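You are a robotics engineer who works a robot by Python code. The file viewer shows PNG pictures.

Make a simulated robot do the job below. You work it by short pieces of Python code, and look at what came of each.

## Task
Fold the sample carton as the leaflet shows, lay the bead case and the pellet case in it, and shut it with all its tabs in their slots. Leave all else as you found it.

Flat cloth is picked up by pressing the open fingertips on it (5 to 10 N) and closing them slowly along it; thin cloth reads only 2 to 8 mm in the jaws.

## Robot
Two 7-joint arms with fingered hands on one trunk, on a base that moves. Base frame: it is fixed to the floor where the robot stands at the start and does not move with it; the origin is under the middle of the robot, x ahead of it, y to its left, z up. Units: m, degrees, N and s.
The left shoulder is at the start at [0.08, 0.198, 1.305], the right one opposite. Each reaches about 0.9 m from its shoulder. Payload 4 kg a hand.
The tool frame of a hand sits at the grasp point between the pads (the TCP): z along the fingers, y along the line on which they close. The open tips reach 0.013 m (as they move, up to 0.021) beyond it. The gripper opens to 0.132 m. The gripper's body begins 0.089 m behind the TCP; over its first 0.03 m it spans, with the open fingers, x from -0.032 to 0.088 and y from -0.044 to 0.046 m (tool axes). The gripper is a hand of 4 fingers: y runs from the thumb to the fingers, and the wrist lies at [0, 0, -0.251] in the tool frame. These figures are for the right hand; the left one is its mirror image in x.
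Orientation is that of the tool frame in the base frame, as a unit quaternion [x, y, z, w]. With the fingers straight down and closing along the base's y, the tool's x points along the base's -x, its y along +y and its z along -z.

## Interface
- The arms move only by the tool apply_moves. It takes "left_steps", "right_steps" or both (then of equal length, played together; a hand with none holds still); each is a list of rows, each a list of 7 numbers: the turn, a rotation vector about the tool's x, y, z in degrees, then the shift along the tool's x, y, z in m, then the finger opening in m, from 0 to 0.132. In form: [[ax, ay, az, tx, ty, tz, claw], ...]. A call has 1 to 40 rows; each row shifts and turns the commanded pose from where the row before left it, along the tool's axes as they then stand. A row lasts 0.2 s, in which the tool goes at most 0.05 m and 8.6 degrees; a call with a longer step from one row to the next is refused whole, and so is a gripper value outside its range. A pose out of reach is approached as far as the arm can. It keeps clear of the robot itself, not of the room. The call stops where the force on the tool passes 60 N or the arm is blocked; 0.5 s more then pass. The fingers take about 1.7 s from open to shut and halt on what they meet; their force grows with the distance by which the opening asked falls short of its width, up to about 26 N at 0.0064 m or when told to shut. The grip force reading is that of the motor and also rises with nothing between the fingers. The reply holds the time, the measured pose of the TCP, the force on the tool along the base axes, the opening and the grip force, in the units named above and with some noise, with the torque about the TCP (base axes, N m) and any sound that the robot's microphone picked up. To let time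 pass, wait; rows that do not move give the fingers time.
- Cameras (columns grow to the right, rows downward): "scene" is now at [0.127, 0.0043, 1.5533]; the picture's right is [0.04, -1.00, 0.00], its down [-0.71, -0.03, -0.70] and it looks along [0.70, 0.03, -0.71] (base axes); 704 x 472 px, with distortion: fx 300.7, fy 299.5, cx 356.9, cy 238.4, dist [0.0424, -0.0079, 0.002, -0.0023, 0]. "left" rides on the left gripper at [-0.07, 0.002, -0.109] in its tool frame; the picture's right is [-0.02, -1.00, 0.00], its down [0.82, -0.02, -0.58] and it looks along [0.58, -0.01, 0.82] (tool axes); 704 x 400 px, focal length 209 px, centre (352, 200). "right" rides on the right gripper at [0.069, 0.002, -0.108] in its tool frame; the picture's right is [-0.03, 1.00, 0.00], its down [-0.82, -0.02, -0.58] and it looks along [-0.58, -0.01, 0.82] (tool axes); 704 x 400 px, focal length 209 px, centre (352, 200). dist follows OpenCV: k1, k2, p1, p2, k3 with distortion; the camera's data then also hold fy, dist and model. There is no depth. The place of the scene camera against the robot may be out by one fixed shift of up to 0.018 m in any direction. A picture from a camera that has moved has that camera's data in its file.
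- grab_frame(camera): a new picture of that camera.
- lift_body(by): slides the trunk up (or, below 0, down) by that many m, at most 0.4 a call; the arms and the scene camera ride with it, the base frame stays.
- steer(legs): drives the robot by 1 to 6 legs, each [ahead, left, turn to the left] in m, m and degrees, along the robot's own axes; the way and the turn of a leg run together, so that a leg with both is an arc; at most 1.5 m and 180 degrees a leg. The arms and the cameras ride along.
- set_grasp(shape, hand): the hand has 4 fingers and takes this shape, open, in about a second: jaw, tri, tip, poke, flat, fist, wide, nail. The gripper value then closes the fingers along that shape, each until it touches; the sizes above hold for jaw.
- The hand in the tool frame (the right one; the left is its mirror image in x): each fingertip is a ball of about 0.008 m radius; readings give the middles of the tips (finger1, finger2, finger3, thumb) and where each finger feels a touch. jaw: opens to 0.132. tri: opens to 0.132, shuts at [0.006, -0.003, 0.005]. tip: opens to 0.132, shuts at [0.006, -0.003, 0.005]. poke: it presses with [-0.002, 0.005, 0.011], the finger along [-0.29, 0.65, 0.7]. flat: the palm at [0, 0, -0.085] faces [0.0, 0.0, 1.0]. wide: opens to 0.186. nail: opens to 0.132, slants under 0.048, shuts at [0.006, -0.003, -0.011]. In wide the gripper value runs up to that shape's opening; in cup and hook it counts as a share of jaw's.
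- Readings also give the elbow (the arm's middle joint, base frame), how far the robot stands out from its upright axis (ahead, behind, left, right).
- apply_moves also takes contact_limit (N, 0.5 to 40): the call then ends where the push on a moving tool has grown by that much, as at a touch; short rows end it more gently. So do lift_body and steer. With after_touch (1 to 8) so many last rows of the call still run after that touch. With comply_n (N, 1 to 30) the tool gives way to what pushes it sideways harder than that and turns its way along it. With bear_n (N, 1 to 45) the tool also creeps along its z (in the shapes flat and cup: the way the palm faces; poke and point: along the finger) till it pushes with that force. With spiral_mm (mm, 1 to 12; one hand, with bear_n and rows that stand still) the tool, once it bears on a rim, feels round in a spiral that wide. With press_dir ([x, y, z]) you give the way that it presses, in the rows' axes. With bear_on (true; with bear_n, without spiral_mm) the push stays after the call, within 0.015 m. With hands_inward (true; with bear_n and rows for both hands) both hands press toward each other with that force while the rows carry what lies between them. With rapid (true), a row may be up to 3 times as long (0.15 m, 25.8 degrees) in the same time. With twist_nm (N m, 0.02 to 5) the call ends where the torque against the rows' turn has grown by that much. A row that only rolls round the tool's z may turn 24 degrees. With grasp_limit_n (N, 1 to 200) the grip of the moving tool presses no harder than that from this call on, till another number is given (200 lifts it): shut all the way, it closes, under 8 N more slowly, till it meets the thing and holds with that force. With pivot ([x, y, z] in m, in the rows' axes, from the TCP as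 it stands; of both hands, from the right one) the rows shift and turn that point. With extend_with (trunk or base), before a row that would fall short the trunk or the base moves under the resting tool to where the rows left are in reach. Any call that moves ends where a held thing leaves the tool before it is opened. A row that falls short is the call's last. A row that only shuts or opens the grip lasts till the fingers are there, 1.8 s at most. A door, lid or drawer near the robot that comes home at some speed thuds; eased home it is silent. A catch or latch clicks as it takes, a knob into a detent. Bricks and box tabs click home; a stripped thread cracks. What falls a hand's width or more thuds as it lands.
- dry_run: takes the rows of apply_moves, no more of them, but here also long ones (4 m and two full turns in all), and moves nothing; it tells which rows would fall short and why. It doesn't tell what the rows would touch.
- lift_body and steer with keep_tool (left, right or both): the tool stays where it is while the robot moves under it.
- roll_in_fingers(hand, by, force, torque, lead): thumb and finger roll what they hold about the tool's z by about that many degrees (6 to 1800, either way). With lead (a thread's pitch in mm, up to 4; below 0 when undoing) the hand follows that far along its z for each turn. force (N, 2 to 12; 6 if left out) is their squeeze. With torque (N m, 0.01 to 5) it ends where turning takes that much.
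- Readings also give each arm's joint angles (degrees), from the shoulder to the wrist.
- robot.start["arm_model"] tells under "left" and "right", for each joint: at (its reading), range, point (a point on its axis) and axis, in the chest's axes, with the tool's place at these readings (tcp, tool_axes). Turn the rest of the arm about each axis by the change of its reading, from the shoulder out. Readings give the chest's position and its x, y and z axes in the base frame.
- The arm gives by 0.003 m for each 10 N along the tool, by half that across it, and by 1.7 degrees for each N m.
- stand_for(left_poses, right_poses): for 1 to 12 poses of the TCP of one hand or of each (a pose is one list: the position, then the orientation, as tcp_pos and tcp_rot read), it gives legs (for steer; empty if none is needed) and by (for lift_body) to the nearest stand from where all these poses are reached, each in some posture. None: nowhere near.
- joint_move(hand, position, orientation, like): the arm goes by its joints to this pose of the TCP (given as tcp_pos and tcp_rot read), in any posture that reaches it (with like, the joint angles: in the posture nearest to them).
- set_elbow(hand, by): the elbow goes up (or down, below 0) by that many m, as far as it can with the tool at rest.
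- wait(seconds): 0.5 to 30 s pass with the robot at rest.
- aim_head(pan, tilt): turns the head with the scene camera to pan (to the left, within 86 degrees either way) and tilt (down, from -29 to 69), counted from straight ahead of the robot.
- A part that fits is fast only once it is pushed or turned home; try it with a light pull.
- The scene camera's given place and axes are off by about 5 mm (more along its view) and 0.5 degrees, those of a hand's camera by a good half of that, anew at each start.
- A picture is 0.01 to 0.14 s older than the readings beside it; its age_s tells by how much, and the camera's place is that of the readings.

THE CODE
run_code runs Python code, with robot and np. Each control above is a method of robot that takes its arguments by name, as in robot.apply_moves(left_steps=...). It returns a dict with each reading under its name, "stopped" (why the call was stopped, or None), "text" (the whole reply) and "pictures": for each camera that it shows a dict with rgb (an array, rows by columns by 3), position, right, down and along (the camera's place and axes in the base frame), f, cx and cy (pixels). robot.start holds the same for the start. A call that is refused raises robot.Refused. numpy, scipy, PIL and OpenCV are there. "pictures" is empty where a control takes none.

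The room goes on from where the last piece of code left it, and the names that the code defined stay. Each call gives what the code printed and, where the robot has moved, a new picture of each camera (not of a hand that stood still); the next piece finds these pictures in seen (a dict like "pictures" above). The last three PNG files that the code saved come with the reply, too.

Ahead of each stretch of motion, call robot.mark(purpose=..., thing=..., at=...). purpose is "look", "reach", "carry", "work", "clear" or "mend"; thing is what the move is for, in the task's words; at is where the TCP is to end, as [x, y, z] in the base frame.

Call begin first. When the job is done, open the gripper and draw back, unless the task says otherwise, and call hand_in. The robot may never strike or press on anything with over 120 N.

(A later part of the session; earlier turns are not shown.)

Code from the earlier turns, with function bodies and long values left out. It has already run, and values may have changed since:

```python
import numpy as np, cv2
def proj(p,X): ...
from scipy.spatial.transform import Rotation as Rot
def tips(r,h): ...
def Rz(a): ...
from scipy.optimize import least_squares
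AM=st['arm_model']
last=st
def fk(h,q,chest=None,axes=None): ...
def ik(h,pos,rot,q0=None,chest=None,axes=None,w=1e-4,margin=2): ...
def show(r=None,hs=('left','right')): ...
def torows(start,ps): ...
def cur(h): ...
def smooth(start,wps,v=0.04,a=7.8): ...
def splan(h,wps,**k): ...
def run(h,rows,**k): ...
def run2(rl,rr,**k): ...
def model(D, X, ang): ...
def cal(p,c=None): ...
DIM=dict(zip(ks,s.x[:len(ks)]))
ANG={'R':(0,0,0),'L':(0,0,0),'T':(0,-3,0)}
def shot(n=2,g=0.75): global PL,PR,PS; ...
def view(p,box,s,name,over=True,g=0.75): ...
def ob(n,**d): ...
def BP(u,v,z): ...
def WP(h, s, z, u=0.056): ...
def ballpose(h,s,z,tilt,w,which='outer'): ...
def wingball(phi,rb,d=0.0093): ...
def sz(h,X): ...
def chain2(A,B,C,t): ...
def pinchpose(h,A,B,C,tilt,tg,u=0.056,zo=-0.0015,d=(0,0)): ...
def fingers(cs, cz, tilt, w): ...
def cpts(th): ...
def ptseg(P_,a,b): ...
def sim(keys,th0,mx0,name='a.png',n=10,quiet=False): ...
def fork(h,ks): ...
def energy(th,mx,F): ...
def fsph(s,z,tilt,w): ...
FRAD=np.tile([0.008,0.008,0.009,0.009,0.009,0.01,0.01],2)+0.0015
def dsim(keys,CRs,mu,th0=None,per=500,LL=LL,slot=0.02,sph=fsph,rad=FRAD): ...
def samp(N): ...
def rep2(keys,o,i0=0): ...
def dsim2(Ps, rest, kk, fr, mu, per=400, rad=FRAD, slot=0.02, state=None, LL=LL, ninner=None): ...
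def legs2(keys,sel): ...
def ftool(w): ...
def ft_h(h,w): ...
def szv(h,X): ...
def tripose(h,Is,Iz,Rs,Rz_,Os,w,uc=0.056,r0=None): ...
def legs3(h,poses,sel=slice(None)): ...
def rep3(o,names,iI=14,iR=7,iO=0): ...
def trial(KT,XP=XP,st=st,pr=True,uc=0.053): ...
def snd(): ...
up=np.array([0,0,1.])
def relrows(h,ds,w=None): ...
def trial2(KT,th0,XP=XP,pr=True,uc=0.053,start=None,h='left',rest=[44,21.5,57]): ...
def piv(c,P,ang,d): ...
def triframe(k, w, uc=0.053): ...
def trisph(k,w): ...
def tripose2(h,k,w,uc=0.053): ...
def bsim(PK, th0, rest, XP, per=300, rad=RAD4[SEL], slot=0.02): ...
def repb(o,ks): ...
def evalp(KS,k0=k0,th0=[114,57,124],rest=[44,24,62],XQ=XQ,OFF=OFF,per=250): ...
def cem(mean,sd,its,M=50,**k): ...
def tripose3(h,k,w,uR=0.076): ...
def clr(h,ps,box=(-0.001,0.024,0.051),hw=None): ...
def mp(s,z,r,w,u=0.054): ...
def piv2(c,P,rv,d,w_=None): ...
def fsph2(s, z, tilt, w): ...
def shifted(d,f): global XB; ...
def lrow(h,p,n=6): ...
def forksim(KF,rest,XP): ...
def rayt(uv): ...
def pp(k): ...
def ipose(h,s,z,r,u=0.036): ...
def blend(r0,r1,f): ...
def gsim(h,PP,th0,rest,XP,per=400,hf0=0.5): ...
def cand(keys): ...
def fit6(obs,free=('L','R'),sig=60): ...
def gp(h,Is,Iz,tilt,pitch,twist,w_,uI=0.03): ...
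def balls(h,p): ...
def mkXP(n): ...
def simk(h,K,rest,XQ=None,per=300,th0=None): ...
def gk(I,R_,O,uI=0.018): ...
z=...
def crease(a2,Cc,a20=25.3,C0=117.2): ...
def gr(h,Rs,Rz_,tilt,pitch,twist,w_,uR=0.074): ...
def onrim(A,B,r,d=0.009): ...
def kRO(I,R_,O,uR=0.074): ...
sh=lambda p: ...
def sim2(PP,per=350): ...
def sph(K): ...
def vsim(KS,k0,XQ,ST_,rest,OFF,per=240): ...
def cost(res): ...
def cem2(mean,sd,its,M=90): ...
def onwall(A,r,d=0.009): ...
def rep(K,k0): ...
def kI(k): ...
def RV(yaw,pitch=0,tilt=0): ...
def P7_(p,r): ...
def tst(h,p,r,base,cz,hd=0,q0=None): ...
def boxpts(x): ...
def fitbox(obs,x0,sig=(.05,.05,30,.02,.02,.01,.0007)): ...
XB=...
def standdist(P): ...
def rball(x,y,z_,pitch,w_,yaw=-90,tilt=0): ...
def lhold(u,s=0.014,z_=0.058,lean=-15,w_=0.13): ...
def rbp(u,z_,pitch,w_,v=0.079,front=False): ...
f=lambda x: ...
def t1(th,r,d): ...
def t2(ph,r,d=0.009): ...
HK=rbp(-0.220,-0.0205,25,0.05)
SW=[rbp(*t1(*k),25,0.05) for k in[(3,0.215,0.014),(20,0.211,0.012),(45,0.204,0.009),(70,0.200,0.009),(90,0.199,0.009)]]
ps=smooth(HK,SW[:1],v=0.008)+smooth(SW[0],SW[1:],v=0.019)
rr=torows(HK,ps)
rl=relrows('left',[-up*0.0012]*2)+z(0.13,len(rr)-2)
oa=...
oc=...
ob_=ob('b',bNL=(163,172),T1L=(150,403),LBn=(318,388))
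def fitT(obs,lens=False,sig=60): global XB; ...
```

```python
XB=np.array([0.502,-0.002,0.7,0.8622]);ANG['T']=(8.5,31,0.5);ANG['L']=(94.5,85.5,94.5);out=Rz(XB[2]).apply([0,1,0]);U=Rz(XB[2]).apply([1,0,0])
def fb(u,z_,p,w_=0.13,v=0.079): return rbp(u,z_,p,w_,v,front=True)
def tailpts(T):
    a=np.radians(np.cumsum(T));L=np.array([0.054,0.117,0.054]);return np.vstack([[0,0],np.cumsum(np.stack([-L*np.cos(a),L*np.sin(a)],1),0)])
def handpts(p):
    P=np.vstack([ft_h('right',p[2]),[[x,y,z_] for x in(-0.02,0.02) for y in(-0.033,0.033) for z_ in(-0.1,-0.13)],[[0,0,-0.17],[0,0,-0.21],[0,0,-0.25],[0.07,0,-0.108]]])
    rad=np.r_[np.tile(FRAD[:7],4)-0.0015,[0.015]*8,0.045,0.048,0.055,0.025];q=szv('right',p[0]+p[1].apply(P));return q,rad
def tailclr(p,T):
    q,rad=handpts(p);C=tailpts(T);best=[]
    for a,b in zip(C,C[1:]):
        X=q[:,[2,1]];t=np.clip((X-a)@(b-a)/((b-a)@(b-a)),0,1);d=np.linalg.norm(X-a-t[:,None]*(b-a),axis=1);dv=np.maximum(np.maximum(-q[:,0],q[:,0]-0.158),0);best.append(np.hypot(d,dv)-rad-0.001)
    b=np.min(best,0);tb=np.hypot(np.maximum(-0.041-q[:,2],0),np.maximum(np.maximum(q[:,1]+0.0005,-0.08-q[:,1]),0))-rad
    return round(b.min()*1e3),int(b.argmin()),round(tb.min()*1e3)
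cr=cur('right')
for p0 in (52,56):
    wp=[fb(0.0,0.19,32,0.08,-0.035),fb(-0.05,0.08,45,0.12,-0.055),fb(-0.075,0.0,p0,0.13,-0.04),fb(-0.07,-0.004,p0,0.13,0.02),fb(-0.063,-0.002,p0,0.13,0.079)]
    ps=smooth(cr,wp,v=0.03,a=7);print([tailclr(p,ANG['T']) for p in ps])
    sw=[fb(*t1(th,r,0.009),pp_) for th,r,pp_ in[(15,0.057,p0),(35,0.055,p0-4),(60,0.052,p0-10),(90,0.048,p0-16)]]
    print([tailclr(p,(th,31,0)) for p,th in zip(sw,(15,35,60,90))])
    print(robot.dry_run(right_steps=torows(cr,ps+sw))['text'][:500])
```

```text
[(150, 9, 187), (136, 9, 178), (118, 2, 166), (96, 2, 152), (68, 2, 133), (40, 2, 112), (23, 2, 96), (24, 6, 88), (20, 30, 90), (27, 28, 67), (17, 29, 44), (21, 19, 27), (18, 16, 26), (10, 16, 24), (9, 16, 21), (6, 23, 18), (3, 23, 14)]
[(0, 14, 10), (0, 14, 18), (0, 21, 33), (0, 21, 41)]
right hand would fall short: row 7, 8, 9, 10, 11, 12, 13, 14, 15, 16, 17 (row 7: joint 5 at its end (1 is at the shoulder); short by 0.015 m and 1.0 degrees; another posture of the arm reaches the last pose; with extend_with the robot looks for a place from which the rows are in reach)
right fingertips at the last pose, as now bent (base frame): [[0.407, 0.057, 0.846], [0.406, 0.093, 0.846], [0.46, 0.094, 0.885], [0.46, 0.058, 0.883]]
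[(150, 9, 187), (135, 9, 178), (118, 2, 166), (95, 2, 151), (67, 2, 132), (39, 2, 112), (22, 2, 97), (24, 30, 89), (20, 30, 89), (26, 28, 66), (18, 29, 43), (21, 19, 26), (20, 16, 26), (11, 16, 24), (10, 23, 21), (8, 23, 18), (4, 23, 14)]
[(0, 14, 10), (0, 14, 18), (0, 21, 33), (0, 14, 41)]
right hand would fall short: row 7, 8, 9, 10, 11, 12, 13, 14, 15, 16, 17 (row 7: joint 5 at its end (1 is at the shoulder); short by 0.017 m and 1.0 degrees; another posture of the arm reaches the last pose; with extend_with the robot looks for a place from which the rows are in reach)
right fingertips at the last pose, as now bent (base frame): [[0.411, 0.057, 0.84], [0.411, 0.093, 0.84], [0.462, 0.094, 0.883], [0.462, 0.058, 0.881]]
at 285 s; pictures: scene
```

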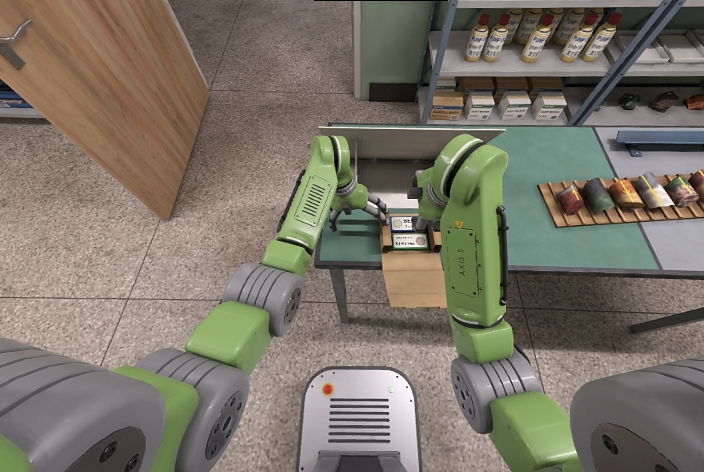

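```python
print(DIM,XB,ANG)
print(AM['right']['range'])
shot(3)
view(PS,(150,100,560,472),2.5,'a.png',True)
view(PR,(0,0,704,400),1.6,'b.png',True)
view(PL,(0,0,704,400),1.6,'c.png',True)
```

```text
{'Wd': np.float64(0.1582013074441441), 'Dp': np.float64(0.12723314679041017), 'Ww': np.float64(0.11261531268144265), 'tap': np.float64(0.0033239769371108652), 'LA': np.float64(0.04867342702381652), 'LB': np.float64(0.02023105903535076), 'LC': np.float64(0.04638483145160227), 'tab': np.float64(0.00303550453525397), 't0': np.float64(0.01651345015154537), 't1': np.float64(0.03780094747425357), 't2': np.float64(0.07577477340291097), 't3': np.float64(0.09647324207778572), 'sv': np.float64(0.01990882021816023), 's0': np.float64(0.014046470691415435), 's1': np.float64(0.03901061871412839), 's2': np.float64(0.07383740495813468), 's3': np.float64(0.09879563009480977), 'fu': np.float64(0.11568507596818274), 'f0': np.float64(0.03063605003451929), 'f1': np.float64(0.05604793355001121)} [ 0.502  -0.002   0.7     0.8622] {'R': (np.float64(92.15238389221383), np.float64(84.4055066337765), np.float64(90.0)), 'L': (94.5, 85.5, 94.5), 'T': (8.5, 31, 0.5)}
[[-107.0, 107.0], [-66.0, 124.0], [-26.0, 95.0], [2.0, 147.0], [-164.0, 164.0], [-164.0, 164.0], [-172.0, 172.0]]
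at 285 s; pictures: a.png, b.png, c.png
```

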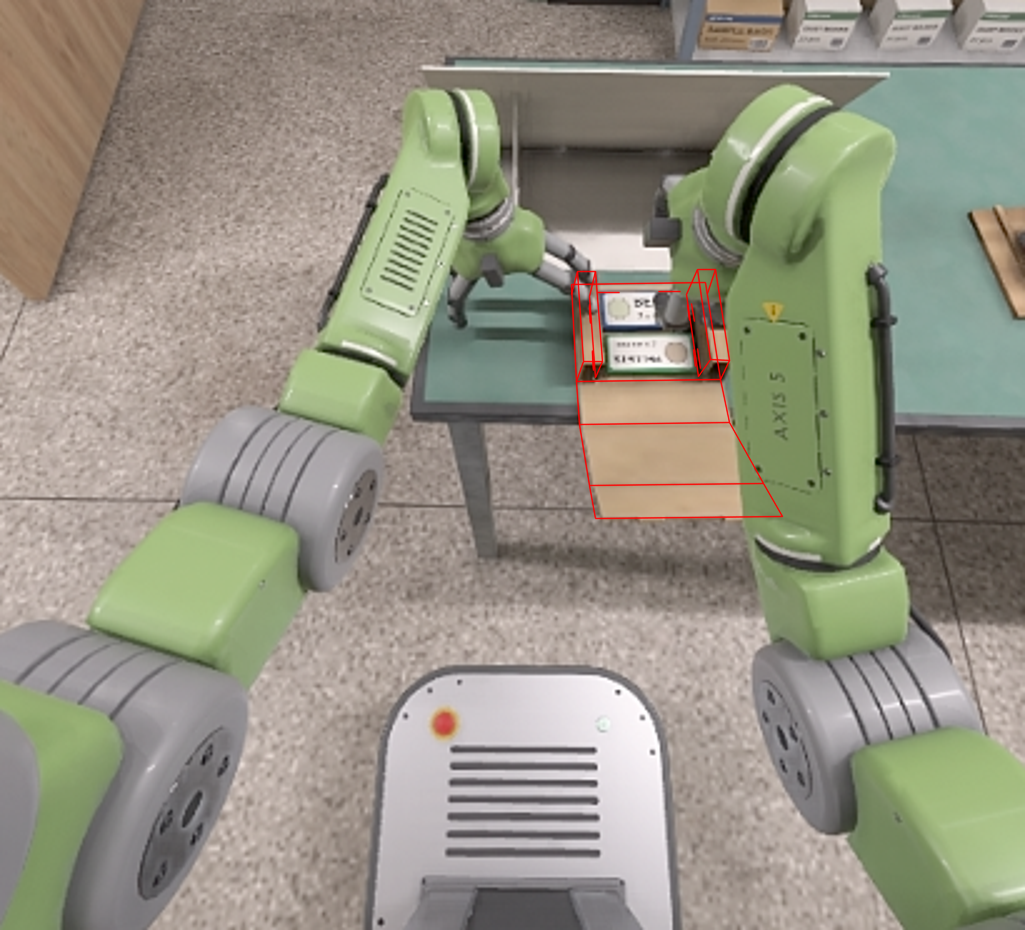

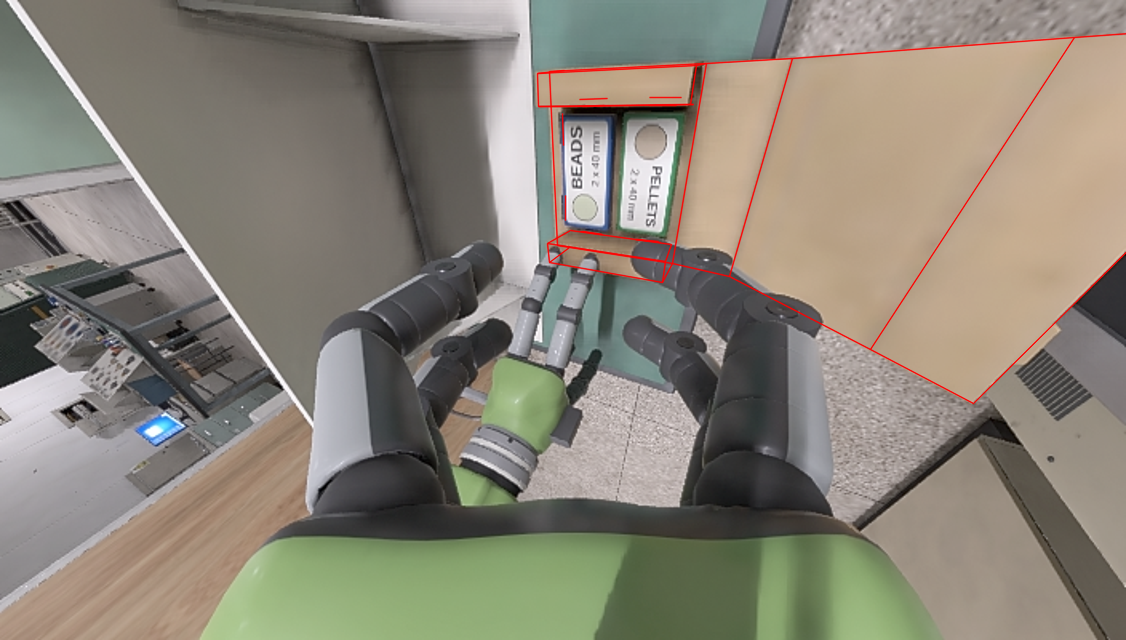

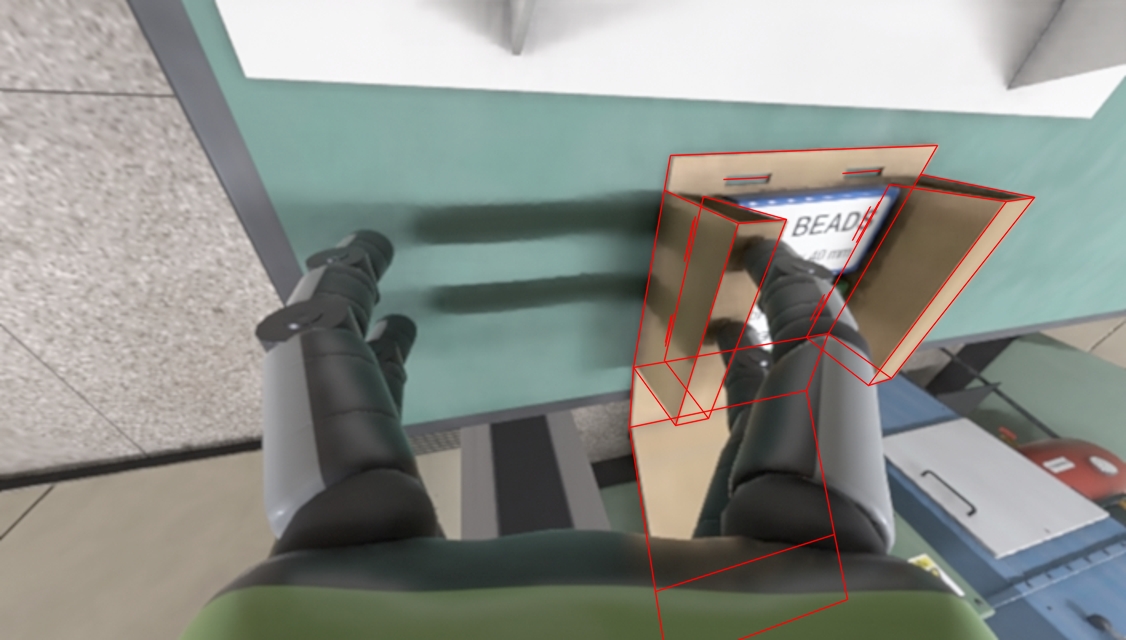

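```python
def fbx(u,z_,p,w_=0.13,v=0.079,tw=0):
    # lead (right) front ball at (u, v-0.018, z); tw>0: wrist swung to the right about the closing axis
    r=Rz(XB[2])*RV(-90,p)
    cand=[r*Rot.from_rotvec([0,np.radians(s*tw),0]) for s in(1,-1)]
    r2=max(cand,key=lambda q:q.apply([0,0,1])[1]*np.sign(tw if tw else 1))
    return (BP(u,v-0.018,0.8615+z_)-r2.apply([0.018,-(w_/2+0.008),0.005]),r2,w_)
print(fbx(0,0,50)[0],fb(0,0,50)[0])
def dr(h,wps,**k):
    rows=splan(h,wps,**k);t=robot.dry_run(**{h+'_steps':rows[:40]})['text'];return len(rows),t[:300]
for tw in (0,10,20,30,40):
    wps=[fbx(0,0.19,32,0.08,-0.035,tw*0.5),fbx(-0.05,0.08,45,0.12,-0.055,tw),fbx(-0.075,0,52,0.13,-0.04,tw),fbx(-0.07,-0.004,52,0.13,0.02,tw),fbx(-0.063,-0.002,52,0.13,0.079,tw)]
    ps=smooth(cur('right'),wps)
    cl=[tailclr(p,ANG['T']) for p in ps]
    print(tw,dr('right',wps));print('   ',[c[0] for c in cl],min(c[2] for c in cl))
```

```text
[0.4503 0.0764 0.8088] [0.4503 0.0764 0.8088]
0 (13, "right hand would fall short: row 5, 6, 7, 8, 9, 10, 11, 12, 13 (row 5: the arm would meet the robot's body; short by 0.004 m and 0.0 degrees; another posture of the arm reaches the last pose; with extend_with the robot looks for a place from which the rows are in reach)\nright fingertips at the last ")
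    [146, 125, 98, 61, 28, 24, 21, 20, 21, 17, 10, 7, 3] 14
10 (13, 'right hand would fall short: row 5, 6, 7, 8, 9, 10 (row 5: joint 4, 5 at its end (1 is at the shoulder); short by 0.019 m and 2.0 degrees; another posture of the arm reaches the last pose; with extend_with the robot looks for a place from which the rows are in reach)\nright fingertips at the last pos')
    [146, 126, 99, 63, 30, 29, 38, 38, 25, 19, 10, 7, 3] 14
20 (13, 'right hand would fall short: row 5, 6, 7, 8, 9, 10 (row 5: joint 5 at its end (1 is at the shoulder); short by 0.034 m and 4.0 degrees; no clear posture reaches the last pose from here; it does with the base 0.1 m ahead and 0.0 to the left; it does with the tool turned by [-4.0, -10.0, -11.0] degree')
    [146, 126, 100, 65, 32, 30, 56, 47, 26, 21, 10, 7, 3] 14
30 (13, 'right hand would fall short: row 5, 6, 7, 8, 9, 10, 11, 12 (row 5: joint 5 at its end (1 is at the shoulder); short by 0.039 m and 6.0 degrees; the last pose is in reach with the trunk moved by -0.45 m; with extend_with the robot looks for a place from which the rows are in reach)\nright fingertips a')
    [146, 126, 100, 66, 34, 32, 61, 49, 29, 23, 10, 7, 3] 14
40 (13, 'right hand would fall short: row 5, 6, 7, 8, 9, 10, 11, 12, 13 (row 5: joint 4, 5 at its end (1 is at the shoulder); short by 0.04 m and 7.0 degrees; another posture of the arm reaches the last pose; with extend_with the robot looks for a place from which the rows are in reach)\nright fingertips at t')
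    [146, 126, 101, 69, 37, 34, 62, 53, 33, 26, 10, 7, 3] 14
at 285 s; pictures: scene
```

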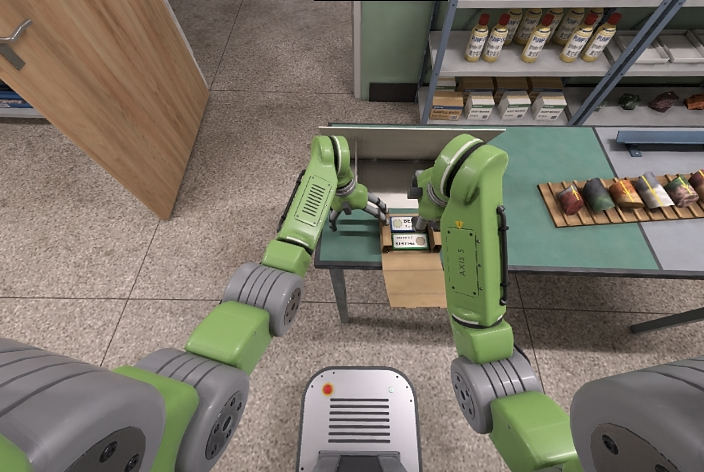

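```python
m=AM['right']
for i in range(7): print(i+1,np.round(m['at'][i],1),np.round(m['point'][i],3),np.round(m['axis'][i],2))
print(m['tcp'])
q=np.array(last['right_joint angles']);print(fk('right',q)[2].round(3))
for tw in (0,15):
    wps=[fbx(0,0.19,32,0.08,-0.035,tw*0.5),fbx(-0.05,0.08,45,0.12,-0.055,tw),fbx(-0.075,0,52,0.13,-0.04,tw),fbx(-0.07,-0.004,52,0.13,0.02,tw),fbx(-0.063,-0.002,52,0.13,0.079,tw)]
    ps=smooth(cur('right'),wps);q=np.array(last['right_joint angles'])
    for p in ps:
        q,e,a=ik('right',p[0],p[1],q0=q);P=fk('right',q)[2]
        print(tw,p[0].round(3),'e %.3f %.1f'%(e,a),q.round(0).astype(int).tolist(),'el',P[3].round(2),'wr',P[5].round(2))
```

```text
1 -7.5 [ 0.079 -0.198  0.1  ] [ 0.  0. -1.]
2 -57.7 [ 0.079 -0.198  0.   ] [ 0.13 -0.99  0.  ]
3 95.0 [-0.062 -0.216 -0.09 ] [ 0.13 -0.99  0.  ]
4 80.8 [ 0.068 -0.199 -0.201] [ 0.13 -0.99  0.  ]
5 105.8 [ 0.17  -0.186 -0.187] [0.87 0.12 0.47]
6 163.9 [ 0.352 -0.162 -0.089] [ 0.8   0.34 -0.5 ]
7 23.4 [ 0.352 -0.162 -0.159] [ 0.  0. -1.]
[0.3518, -0.1614, -0.3406]
[[ 0.118  0.013  1.507]
 [ 0.118  0.013  1.407]
 [ 0.052 -0.001  1.253]
 [ 0.165  0.023  1.126]
 [ 0.259  0.043  1.166]
 [ 0.408  0.075  1.308]
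 [ 0.437  0.076  1.244]]
0 [0.501 0.043 1.074] e 0.000 0.0 [-6, -27, 51, 109, 127, 135, -46] el [0.14 0.02 1.12] wr [0.39 0.04 1.3 ]
0 [0.488 0.008 1.064] e 0.000 0.0 [1, -31, 47, 114, 135, 129, -48] el [0.12 0.01 1.11] wr [0.37 0.01 1.29]
0 [ 0.472 -0.023  1.047] e 0.000 0.0 [9, -34, 42, 119, 144, 121, -49] el [0.08 0.02 1.11] wr [ 0.35 -0.02  1.26]
0 [ 0.452 -0.042  1.02 ] e 0.000 0.0 [16, -38, 34, 124, 155, 107, -48] el [0.04 0.03 1.1 ] wr [ 0.31 -0.04  1.23]
0 [ 0.435 -0.05   0.986] e 0.001 0.8 [20, -22, -7, 145, 162, 98, -49] el [0.01 0.05 1.09] wr [ 0.29 -0.05  1.19]
0 [ 0.42  -0.055  0.95 ] e 0.007 5.6 [16, -24, -12, 144, 162, 84, -40] el [-0.02  0.05  1.1 ] wr [ 0.27 -0.03  1.15]
0 [ 0.407 -0.058  0.914] e 0.013 8.7 [11, -31, -12, 138, 162, 64, -26] el [-0.05  0.05  1.11] wr [ 0.25 -0.01  1.11]
0 [ 0.395 -0.058  0.877] e 0.017 9.8 [7, -34, -12, 130, 162, 44, -12] el [-0.07  0.04  1.13] wr [ 0.22 -0.    1.05]
0 [ 0.386 -0.054  0.839] e 0.018 9.6 [6, -29, -24, 126, 162, 28, -2] el [-0.08  0.03  1.13] wr [0.2 0.  1. ]
0 [ 0.379 -0.04   0.806] e 0.016 7.7 [5, -28, -24, 116, 162, 13, 8] el [-0.07  0.03  1.13] wr [0.18 0.01 0.96]
0 [ 0.381 -0.002  0.803] e 0.006 2.8 [-1, -28, -24, 115, 162, 13, 11] el [-0.07  0.01  1.13] wr [0.18 0.01 0.96]
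0 [0.385 0.037 0.803] e 0.000 0.0 [-18, -29, -20, 113, 129, 22, 49] el [-0.06 -0.04  1.12] wr [0.19 0.03 0.96]
0 [0.389 0.076 0.805] e 0.000 0.0 [-40, -27, -18, 112, 112, 42, 67] el [-0.01 -0.1   1.11] wr [0.19 0.07 0.96]
15 [0.501 0.043 1.075] e 0.000 0.0 [-5, -27, 51, 109, 130, 135, -47] el [0.14 0.01 1.12] wr [0.39 0.03 1.3 ]
15 [0.487 0.008 1.065] e 0.000 0.0 [5, -30, 47, 114, 140, 130, -51] el [0.12 0.01 1.11] wr [ 0.37 -0.01  1.29]
15 [ 0.471 -0.024  1.048] e 0.000 0.0 [15, -33, 42, 118, 151, 124, -55] el [0.09 0.02 1.11] wr [ 0.35 -0.05  1.26]
15 [ 0.451 -0.043  1.022] e 0.000 0.0 [25, -28, 24, 128, 162, 118, -61] el [0.07 0.04 1.09] wr [ 0.31 -0.08  1.23]
15 [ 0.433 -0.051  0.989] e 0.006 5.5 [29, -12, -11, 145, 162, 120, -66] el [0.06 0.04 1.07] wr [ 0.3  -0.09  1.21]
15 [ 0.417 -0.057  0.953] e 0.013 11.9 [30, -13, -12, 142, 162, 118, -69] el [0.05 0.05 1.08] wr [ 0.3  -0.1   1.18]
15 [ 0.404 -0.06   0.917] e 0.021 18.2 [33, -13, -12, 138, 162, 119, -74] el [0.05 0.05 1.08] wr [ 0.3  -0.11  1.16]
15 [ 0.392 -0.06   0.88 ] e 0.037 22.1 [4, -34, -12, 132, 162, 51, -15] el [-0.07  0.03  1.13] wr [0.23 0.   1.07]
15 [ 0.382 -0.056  0.842] e 0.042 21.1 [1, -31, -24, 126, 162, 27, 2] el [-0.08  0.02  1.14] wr [0.19 0.01 1.01]
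15 [ 0.375 -0.042  0.809] e 0.041 18.7 [1, -30, -24, 116, 162, 10, 12] el [-0.08  0.02  1.13] wr [0.17 0.01 0.96]
15 [ 0.378 -0.004  0.806] e 0.030 13.7 [-5, -29, -24, 115, 162, 9, 16] el [-0.08 -0.    1.13] wr [0.17 0.02 0.95]
15 [0.381 0.035 0.806] e 0.019 9.0 [-11, -29, -24, 114, 162, 9, 20] el [-0.07 -0.02  1.13] wr [0.18 0.02 0.95]
15 [0.386 0.074 0.808] e 0.009 4.5 [-17, -27, -24, 115, 162, 11, 22] el [-0.06 -0.04  1.12] wr [0.19 0.03 0.96]
at 285 s; pictures: none, as the robot has not moved
```

```python
def wp_(wr,hd,p,w_):
    r=Rz(hd)*RV(-90,p);return (np.array(wr)+r.apply([0,0,0.251]),r,w_)
def ev(wps,pr=True,T=None):
    ps=smooth(cur('right'),wps);cl=[tailclr(p,T or ANG['T']) for p in ps]
    n,t=dr('right',wps)
    if pr:
        print(n,t[:230].replace('\n',' | '));print('   ',[c[0] for c in cl],min(c[2] for c in cl))
    return ps
fin=fb(-0.063,-0.002,52,0.13,0.079);print(fin[0]-fin[1].apply([0,0,0.251]))
for hd,y0,x0 in((-30,-0.01,0.27),(-40,0.0,0.27),(-40,-0.01,0.29),(-30,-0.02,0.30),(-45,0.01,0.30)):
    wps=[wp_((0.36,0.02,1.26),hd*0.6,32,0.07),wp_((x0,y0,1.13),hd,42,0.09),wp_((x0-0.05,y0,1.01),hd*0.9,52,0.12),wp_((0.2,0.035,0.965),hd*0.4,53,0.13),fin]
    print(hd,y0,x0);ps=ev(wps)
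    q=np.array(last['right_joint angles']);o=[]
    for p in ps:
        q,e,a=ik('right',p[0],p[1],q0=q);o.append((round(e*1e3),int(q[4]),int(q[5])))
    print('   ',o)
```

```text
[0.1914 0.0732 0.9596]
-30 -0.01 0.27
14 right hand would fall short: row 6, 7, 8, 9 (row 6: the arm would meet the robot's body; short by 0.018 m and 2.0 degrees; another posture of the arm reaches the last pose; with extend_with the robot looks for a place from which t
    [147, 127, 104, 79, 52, 32, 17, 7, 9, 18, 8, -9, -2, 3] 8
    [(0, 123, 134), (0, 126, 127), (0, 129, 118), (0, 135, 106), (0, 140, 94), (0, 143, 80), (0, 145, 65), (0, 147, 48), (0, 146, 31), (0, 150, 23), (0, 130, 25), (0, 117, 31), (0, 113, 36), (0, 112, 41)]
-40 0.0 0.27
15 right hand would fall short: row 9, 10 (row 9: the arm would meet the robot's body; short by 0.017 m and 2.0 degrees; another posture of the arm reaches the last pose; with extend_with the robot looks for a place from which the ro
    [149, 132, 112, 91, 65, 43, 31, 5, 5, 20, 22, 13, -6, -1, 3] 10
    [(0, 122, 135), (0, 123, 129), (0, 124, 123), (0, 127, 114), (0, 131, 103), (0, 134, 91), (0, 134, 79), (0, 134, 64), (0, 132, 48), (0, 132, 33), (0, 128, 29), (0, 118, 32), (0, 113, 35), (0, 112, 39), (0, 112, 41)]
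-40 -0.01 0.29
15 right hand would fall short: row 8, 9, 10 (row 8: the arm would meet the robot's body; short by 0.033 m and 3.0 degrees; another posture of the arm reaches the last pose; with extend_with the robot looks for a place from which the
    [149, 130, 111, 93, 71, 53, 43, 16, 1, 17, 21, 13, -5, 0, 3] 11
    [(0, 122, 135), (0, 123, 129), (0, 124, 123), (0, 127, 114), (0, 132, 102), (0, 135, 90), (0, 135, 78), (0, 136, 62), (0, 135, 46), (0, 138, 31), (0, 132, 27), (0, 119, 31), (0, 113, 36), (0, 111, 39), (0, 112, 41)]
-30 -0.02 0.3
14 right hand would fall short: row 6, 7, 8, 9 (row 6: the arm would meet the robot's body; short by 0.007 m and 1.0 degrees; another posture of the arm reaches the last pose; with extend_with the robot looks for a place from which t
    [146, 125, 103, 83, 62, 47, 28, 3, 5, 15, 8, -8, -1, 3] 8
    [(0, 123, 134), (0, 126, 126), (0, 129, 117), (0, 135, 105), (0, 141, 93), (0, 144, 79), (0, 147, 63), (0, 149, 47), (0, 154, 29), (0, 153, 23), (0, 133, 24), (0, 117, 31), (0, 113, 37), (0, 112, 41)]
-45 0.01 0.3
15 every row is in reach | right fingertips at the last pose, as now bent (base frame): [[0.374, 0.057, 0.775], [0.373, 0.093, 0.775], [0.414, 0.093, 0.827], [0.414, 0.057, 0.825]]
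    [150, 134, 116, 97, 74, 51, 32, 6, -16, 4, 18, 14, -3, 1, 3] 12
    [(0, 121, 135), (0, 121, 131), (0, 122, 125), (0, 123, 118), (0, 126, 107), (0, 128, 96), (0, 126, 86), (0, 127, 71), (0, 124, 56), (0, 123, 41), (0, 122, 35), (0, 115, 36), (0, 112, 37), (0, 111, 39), (0, 111, 41)]
at 285 s; pictures: scene
```

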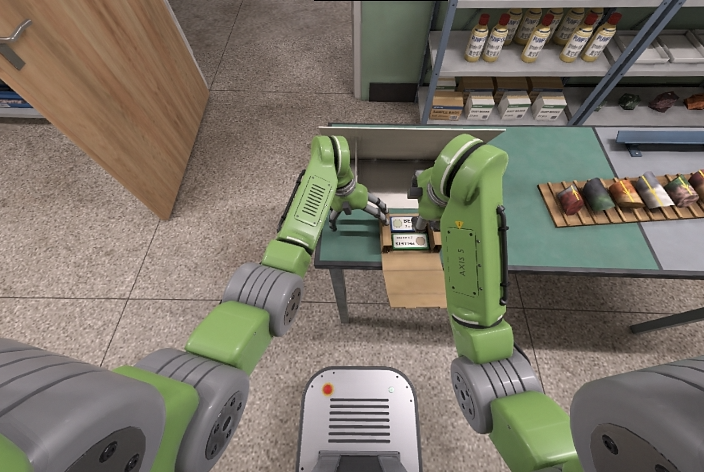

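```python
for hd,x1,x2 in((-40,0.27,0.215),(-45,0.26,0.21),(-50,0.27,0.22),(-35,0.25,0.20)):
    wps=[wp_((0.34,0.04,1.26),hd*0.55,33,0.05),wp_((x1,0.02,1.16),hd,44,0.05),wp_((x2,0.017,1.04),hd,52,0.06),wp_((0.19,0.03,0.965),hd*0.55,53,0.09),wp_((0.183,0.06,0.955),hd*0.12,52.5,0.125),fin]
    print(hd,x1,x2);ps=ev(wps)
    q=np.array(last['right_joint angles']);o=[]
    for p in ps:
        q,e,a=ik('right',p[0],p[1],q0=q);o.append((round(e*1e3),int(q[4]),int(q[5])))
    print('   ',o)
```

```text
-40 0.27 0.215
15 every row is in reach | right fingertips at the last pose, as now bent (base frame): [[0.374, 0.057, 0.775], [0.373, 0.093, 0.775], [0.414, 0.093, 0.827], [0.414, 0.057, 0.825]]
    [146, 127, 106, 84, 65, 42, 21, 7, 13, 20, 26, 24, 17, 12, 3] 14
    [(0, 121, 134), (0, 122, 128), (0, 123, 121), (0, 125, 112), (0, 127, 100), (0, 127, 89), (0, 126, 77), (0, 125, 64), (0, 119, 55), (0, 121, 41), (0, 115, 37), (0, 110, 37), (0, 108, 40), (0, 107, 42), (0, 112, 41)]
-45 0.26 0.21
16 every row is in reach | right fingertips at the last pose, as now bent (base frame): [[0.374, 0.057, 0.775], [0.373, 0.093, 0.775], [0.414, 0.093, 0.827], [0.414, 0.057, 0.826]]
    [148, 131, 110, 90, 69, 50, 34, 15, 23, 24, 29, 33, 26, 17, 12, 3] 14
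    [(0, 121, 135), (0, 120, 130), (0, 121, 124), (0, 121, 117), (0, 123, 107), (0, 124, 97), (0, 122, 88), (0, 122, 74), (0, 120, 63), (0, 116, 52), (0, 116, 42), (0, 111, 40), (0, 108, 39), (0, 107, 41), (0, 107, 43), (0, 112, 41)]
-50 0.27 0.22
17 every row is in reach | right fingertips at the last pose, as now bent (base frame): [[0.374, 0.057, 0.775], [0.374, 0.093, 0.775], [0.414, 0.093, 0.827], [0.415, 0.057, 0.826]]
    [150, 134, 115, 96, 78, 62, 46, 29, 16, 19, 25, 34, 38, 27, 18, 12, 3] 14
    [(0, 120, 135), (0, 119, 131), (0, 119, 127), (0, 119, 121), (0, 120, 113), (0, 120, 104), (0, 120, 95), (0, 118, 85), (0, 118, 73), (0, 114, 64), (0, 115, 50), (0, 112, 44), (0, 108, 43), (0, 107, 42), (0, 106, 43), (0, 107, 43), (0, 111, 41)]
-35 0.25 0.2
14 every row is in reach | right fingertips at the last pose, as now bent (base frame): [[0.374, 0.057, 0.775], [0.373, 0.093, 0.775], [0.414, 0.093, 0.827], [0.414, 0.057, 0.826]]
    [144, 122, 97, 73, 48, 21, 3, 25, 15, 21, 22, 16, 13, 3] 14
    [(0, 122, 133), (0, 124, 126), (0, 125, 117), (0, 128, 105), (0, 131, 93), (0, 129, 80), (0, 130, 66), (0, 126, 53), (0, 123, 41), (0, 120, 35), (0, 113, 35), (0, 109, 37), (0, 108, 41), (0, 112, 41)]
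at 285 s; pictures: scene
```

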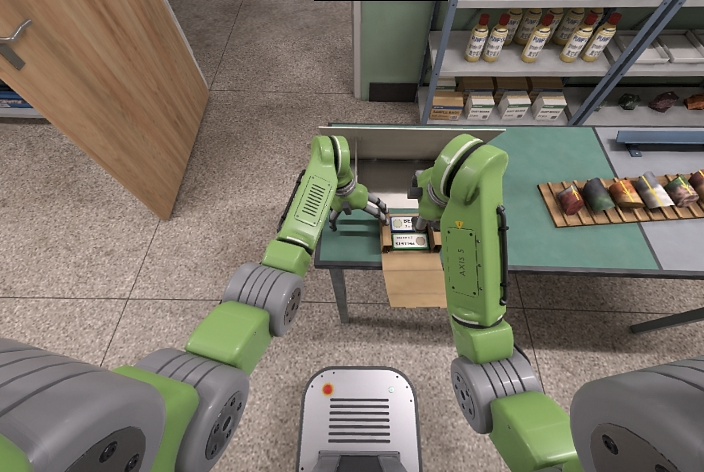

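```python
VP=0.092
fin=fb(-0.063,-0.002,52,0.13,VP);hd=-46
wps=[wp_((0.34,0.04,1.26),hd*0.55,33,0.05),wp_((0.258,0.02,1.16),hd,44,0.05),wp_((0.208,0.017,1.04),hd,52,0.06),wp_((0.19,0.032,0.965),hd*0.55,53,0.095),wp_((0.183,0.066,0.955),hd*0.12,52.5,0.13),fin]
ps=ev(wps)
rows=splan('right',wps)
# also test the arc that follows
arc=[fb(*t1(th,r,0.009),p,0.13,VP) for th,r,p in((9,0.057,52),(20,0.054,52),(32,0.05,51),(45,0.047,48),(60,0.046,44),(75,0.045,40),(88,0.045,36))]
t=robot.dry_run(right_steps=torows(cur('right'),ps+arc))['text'];print(t[:200])
print([tailclr(a,(th,31,0)) for a,th in zip(arc,(9,20,32,45,60,75,88))])
if t.startswith('every row') and min(tailclr(p,ANG['T'])[0] for p in ps[:-2])>=12:
    robot.mark(purpose='reach',thing='sample carton, back wall',at=[float(x) for x in fin[0]])
    run('right',rows);show();snd();print(szv('right',tips(last,'right')).round(4))
```

```text
17 every row is in reach | right fingertips at the last pose, as now bent (base frame): [[0.373, 0.07, 0.775], [0.373, 0.106, 0.775], [0.413, 0.106, 0.827], [0.414, 0.07, 0.826]]
    [149, 132, 113, 93, 74, 55, 38, 22, 21, 25, 30, 31, 37, 20, 14, 9, 3] 14
every row is in reach
right fingertips at the last pose, as now bent (base frame): [[0.405, 0.07, 0.843], [0.405, 0.106, 0.843], [0.458, 0.107, 0.882], [0.458, 0.071, 0.881]]
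[(-2, 23, 9), (0, 14, 9), (0, 21, 12), (0, 14, 19), (0, 14, 28), (0, 14, 34), (0, 21, 37)]
t 288.8 stopped None base [0.041, 0.2145, -0.2] chest [0.0393, 0.2104, 1.4069]
left pos [0.5838, 0.2135, 0.9057] x [-1.    0.01 -0.  ] z [ 0.   -0.24 -0.97] F [-0.6, 0.4, 6.7] w 0.129 gf 0.1 q [-15.8, 8.5, 39.6, 47.6, 156.9, 111.5, -109.7]
right pos [0.3881, 0.0884, 0.804] x [ 0.01 -1.   -0.  ] z [ 0.79  0.   -0.62] F [0.1, 0.1, 0.9] w 0.1294 gf 0.0 q [-45.9, -33.9, -2.2, 103.2, 109.3, 48.1, 69.5]
left_touch: [-, -, [0.0178, -0.0725, 0.0109], [-0.018, -0.072, 0.011]]
right joints allow a turn about the tool's z of: [100.0, -260.0]
stops so far: 1
[]
[[ 0.0746 -0.1189 -0.1536]
 [ 0.1095 -0.1182 -0.1534]
 [ 0.1094 -0.0043 -0.0633]
 [ 0.0729 -0.0028 -0.0641]]
at 289 s; pictures: scene, right
```

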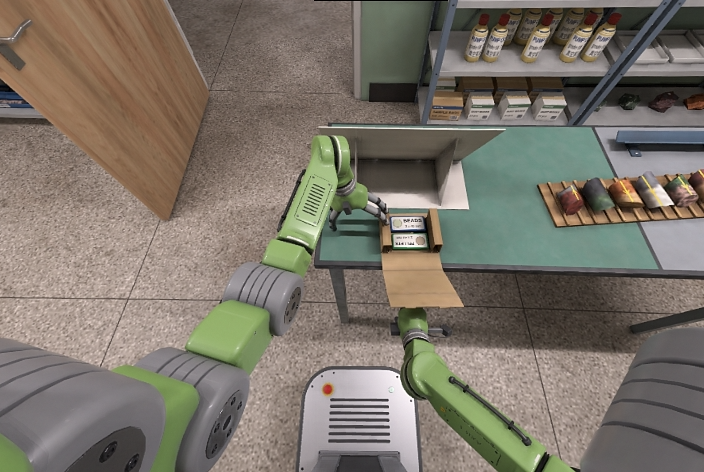

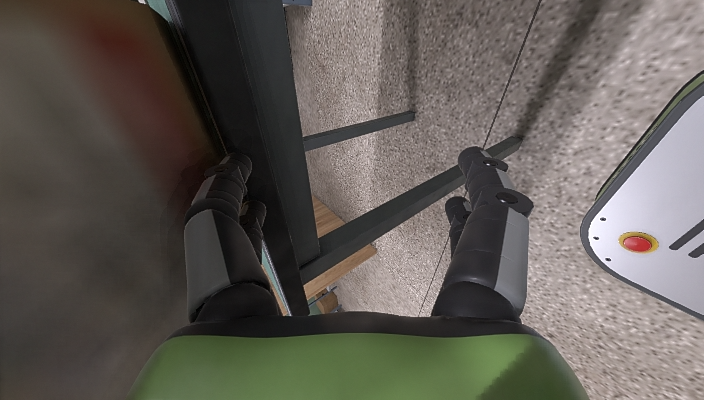

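```python
shot(3)
view(PS,(330,180,500,340),5,'a.png',True)
view(PR,(0,0,704,400),1.6,'b.png',True,g=0.5)
view(PL,(300,50,704,400),2.4,'c.png',True)
```

```text
at 289 s; pictures: a.png, b.png, c.png
```

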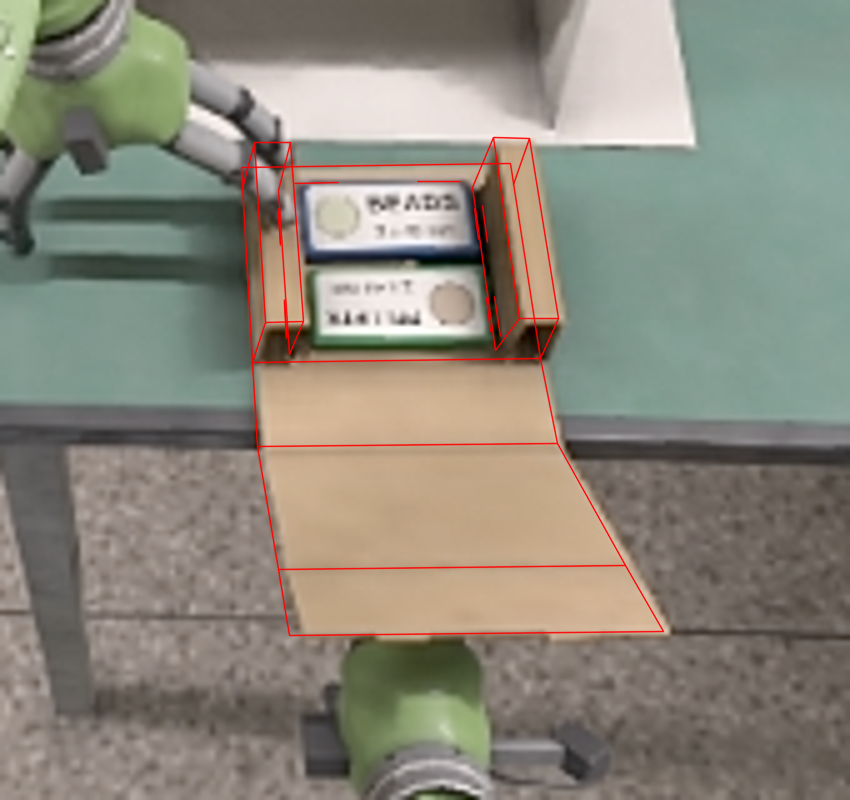

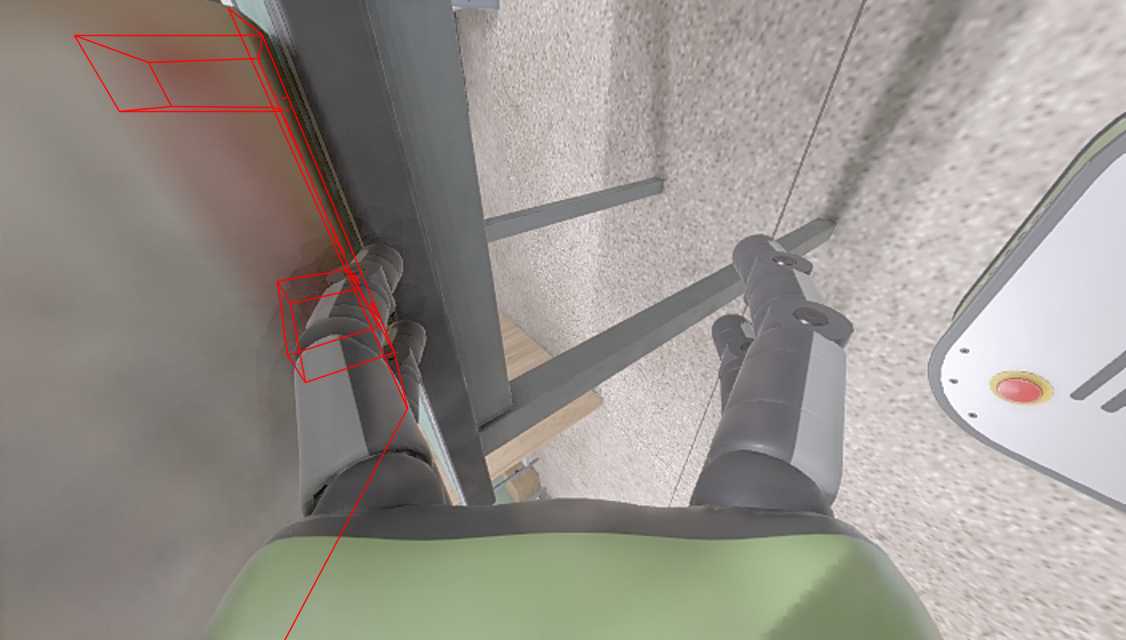

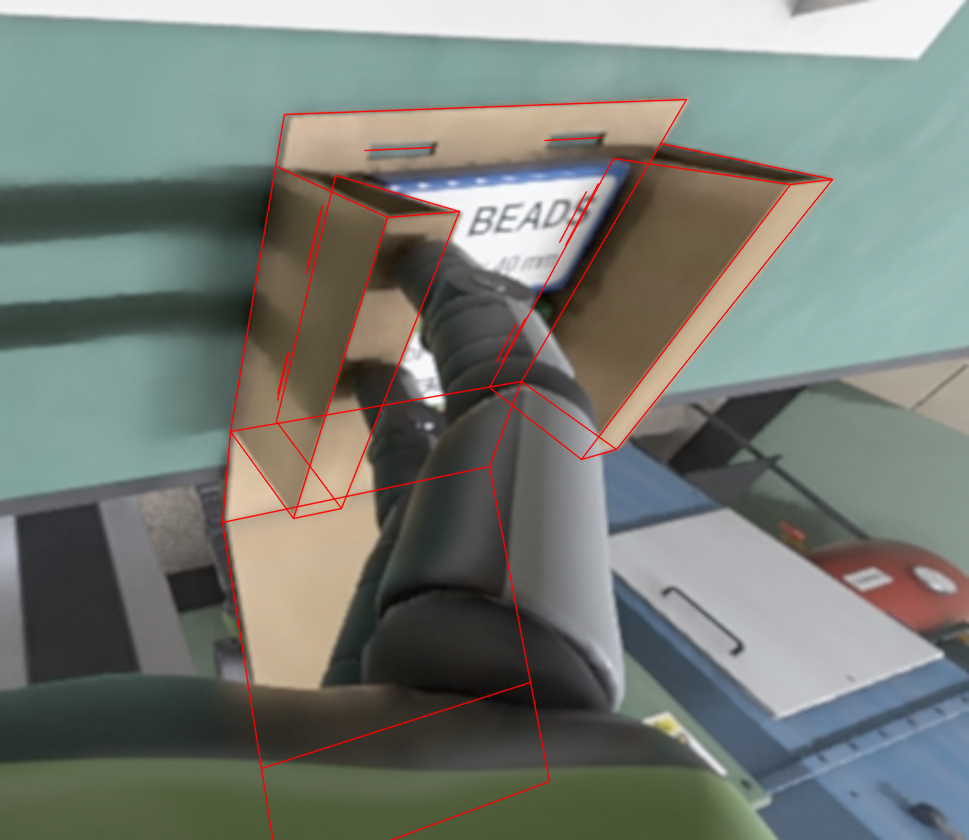

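```python
arc=[fb(*t1(th,r,0.009),p,0.13,VP) for th,r,p in((9,0.057,52),(20,0.054,52),(32,0.05,51),(45,0.047,48),(60,0.046,44),(72,0.045,41),(82,0.045,38))]
rows=splan('right',arc,v=0.008,a=2.5)
t=robot.dry_run(right_steps=rows)['text'];print(len(rows),t[:100])
robot.mark(purpose='work',thing='sample carton, back wall',at=[float(x) for x in arc[-1][0]])
run('right',rows);show();snd();print(szv('right',tips(last,'right')).round(4))
shot(3)
ANG['T']=(82,31,0.5)
view(PS,(330,150,500,320),5,'a.png',True)
view(PR,(0,0,704,400),1.6,'b.png',True,g=0.6)
view(PL,(300,50,704,400),2.4,'c.png',True)
```

```text
10 every row is in reach
right fingertips at the last pose, as now bent (base frame): [[0.372, 0.07, 0.
t 291.3 stopped None base [0.0409, 0.2145, -0.2] chest [0.0396, 0.2104, 1.4069]
left pos [0.5863, 0.2149, 0.9104] x [-1.   -0.02  0.  ] z [ 0.   -0.25 -0.97] F [5.9, 0.2, 10.6] w 0.1299 gf 0.1 q [-15.4, 9.0, 39.6, 47.4, 157.3, 111.9, -108.9]
right pos [0.4227, 0.0882, 0.8595] x [ 0.01 -1.    0.  ] z [ 0.62  0.01 -0.79] F [-9.7, -2.9, -5.0] w 0.1305 gf 0.1 q [-26.3, -36.0, 10.7, 113.6, 143.7, 64.1, 14.1]
left_touch: [-, -, [0.0186, -0.0738, 0.0099], [-0.0183, -0.0721, 0.0131]]
right_touch: [-, -, [-0.0228, -0.0754, 0.0048], [0.0138, -0.0814, 0.0031]]
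right joints allow a turn about the tool's z of: [160.0, -190.0]
stops so far: 1
[]
[[ 0.0734 -0.0516 -0.1325]
 [ 0.1083 -0.0511 -0.1324]
 [ 0.1091  0.0334 -0.0208]
 [ 0.0726  0.0403 -0.0166]]
at 291 s; pictures: scene, right, left, a.png, b.png, c.png
```

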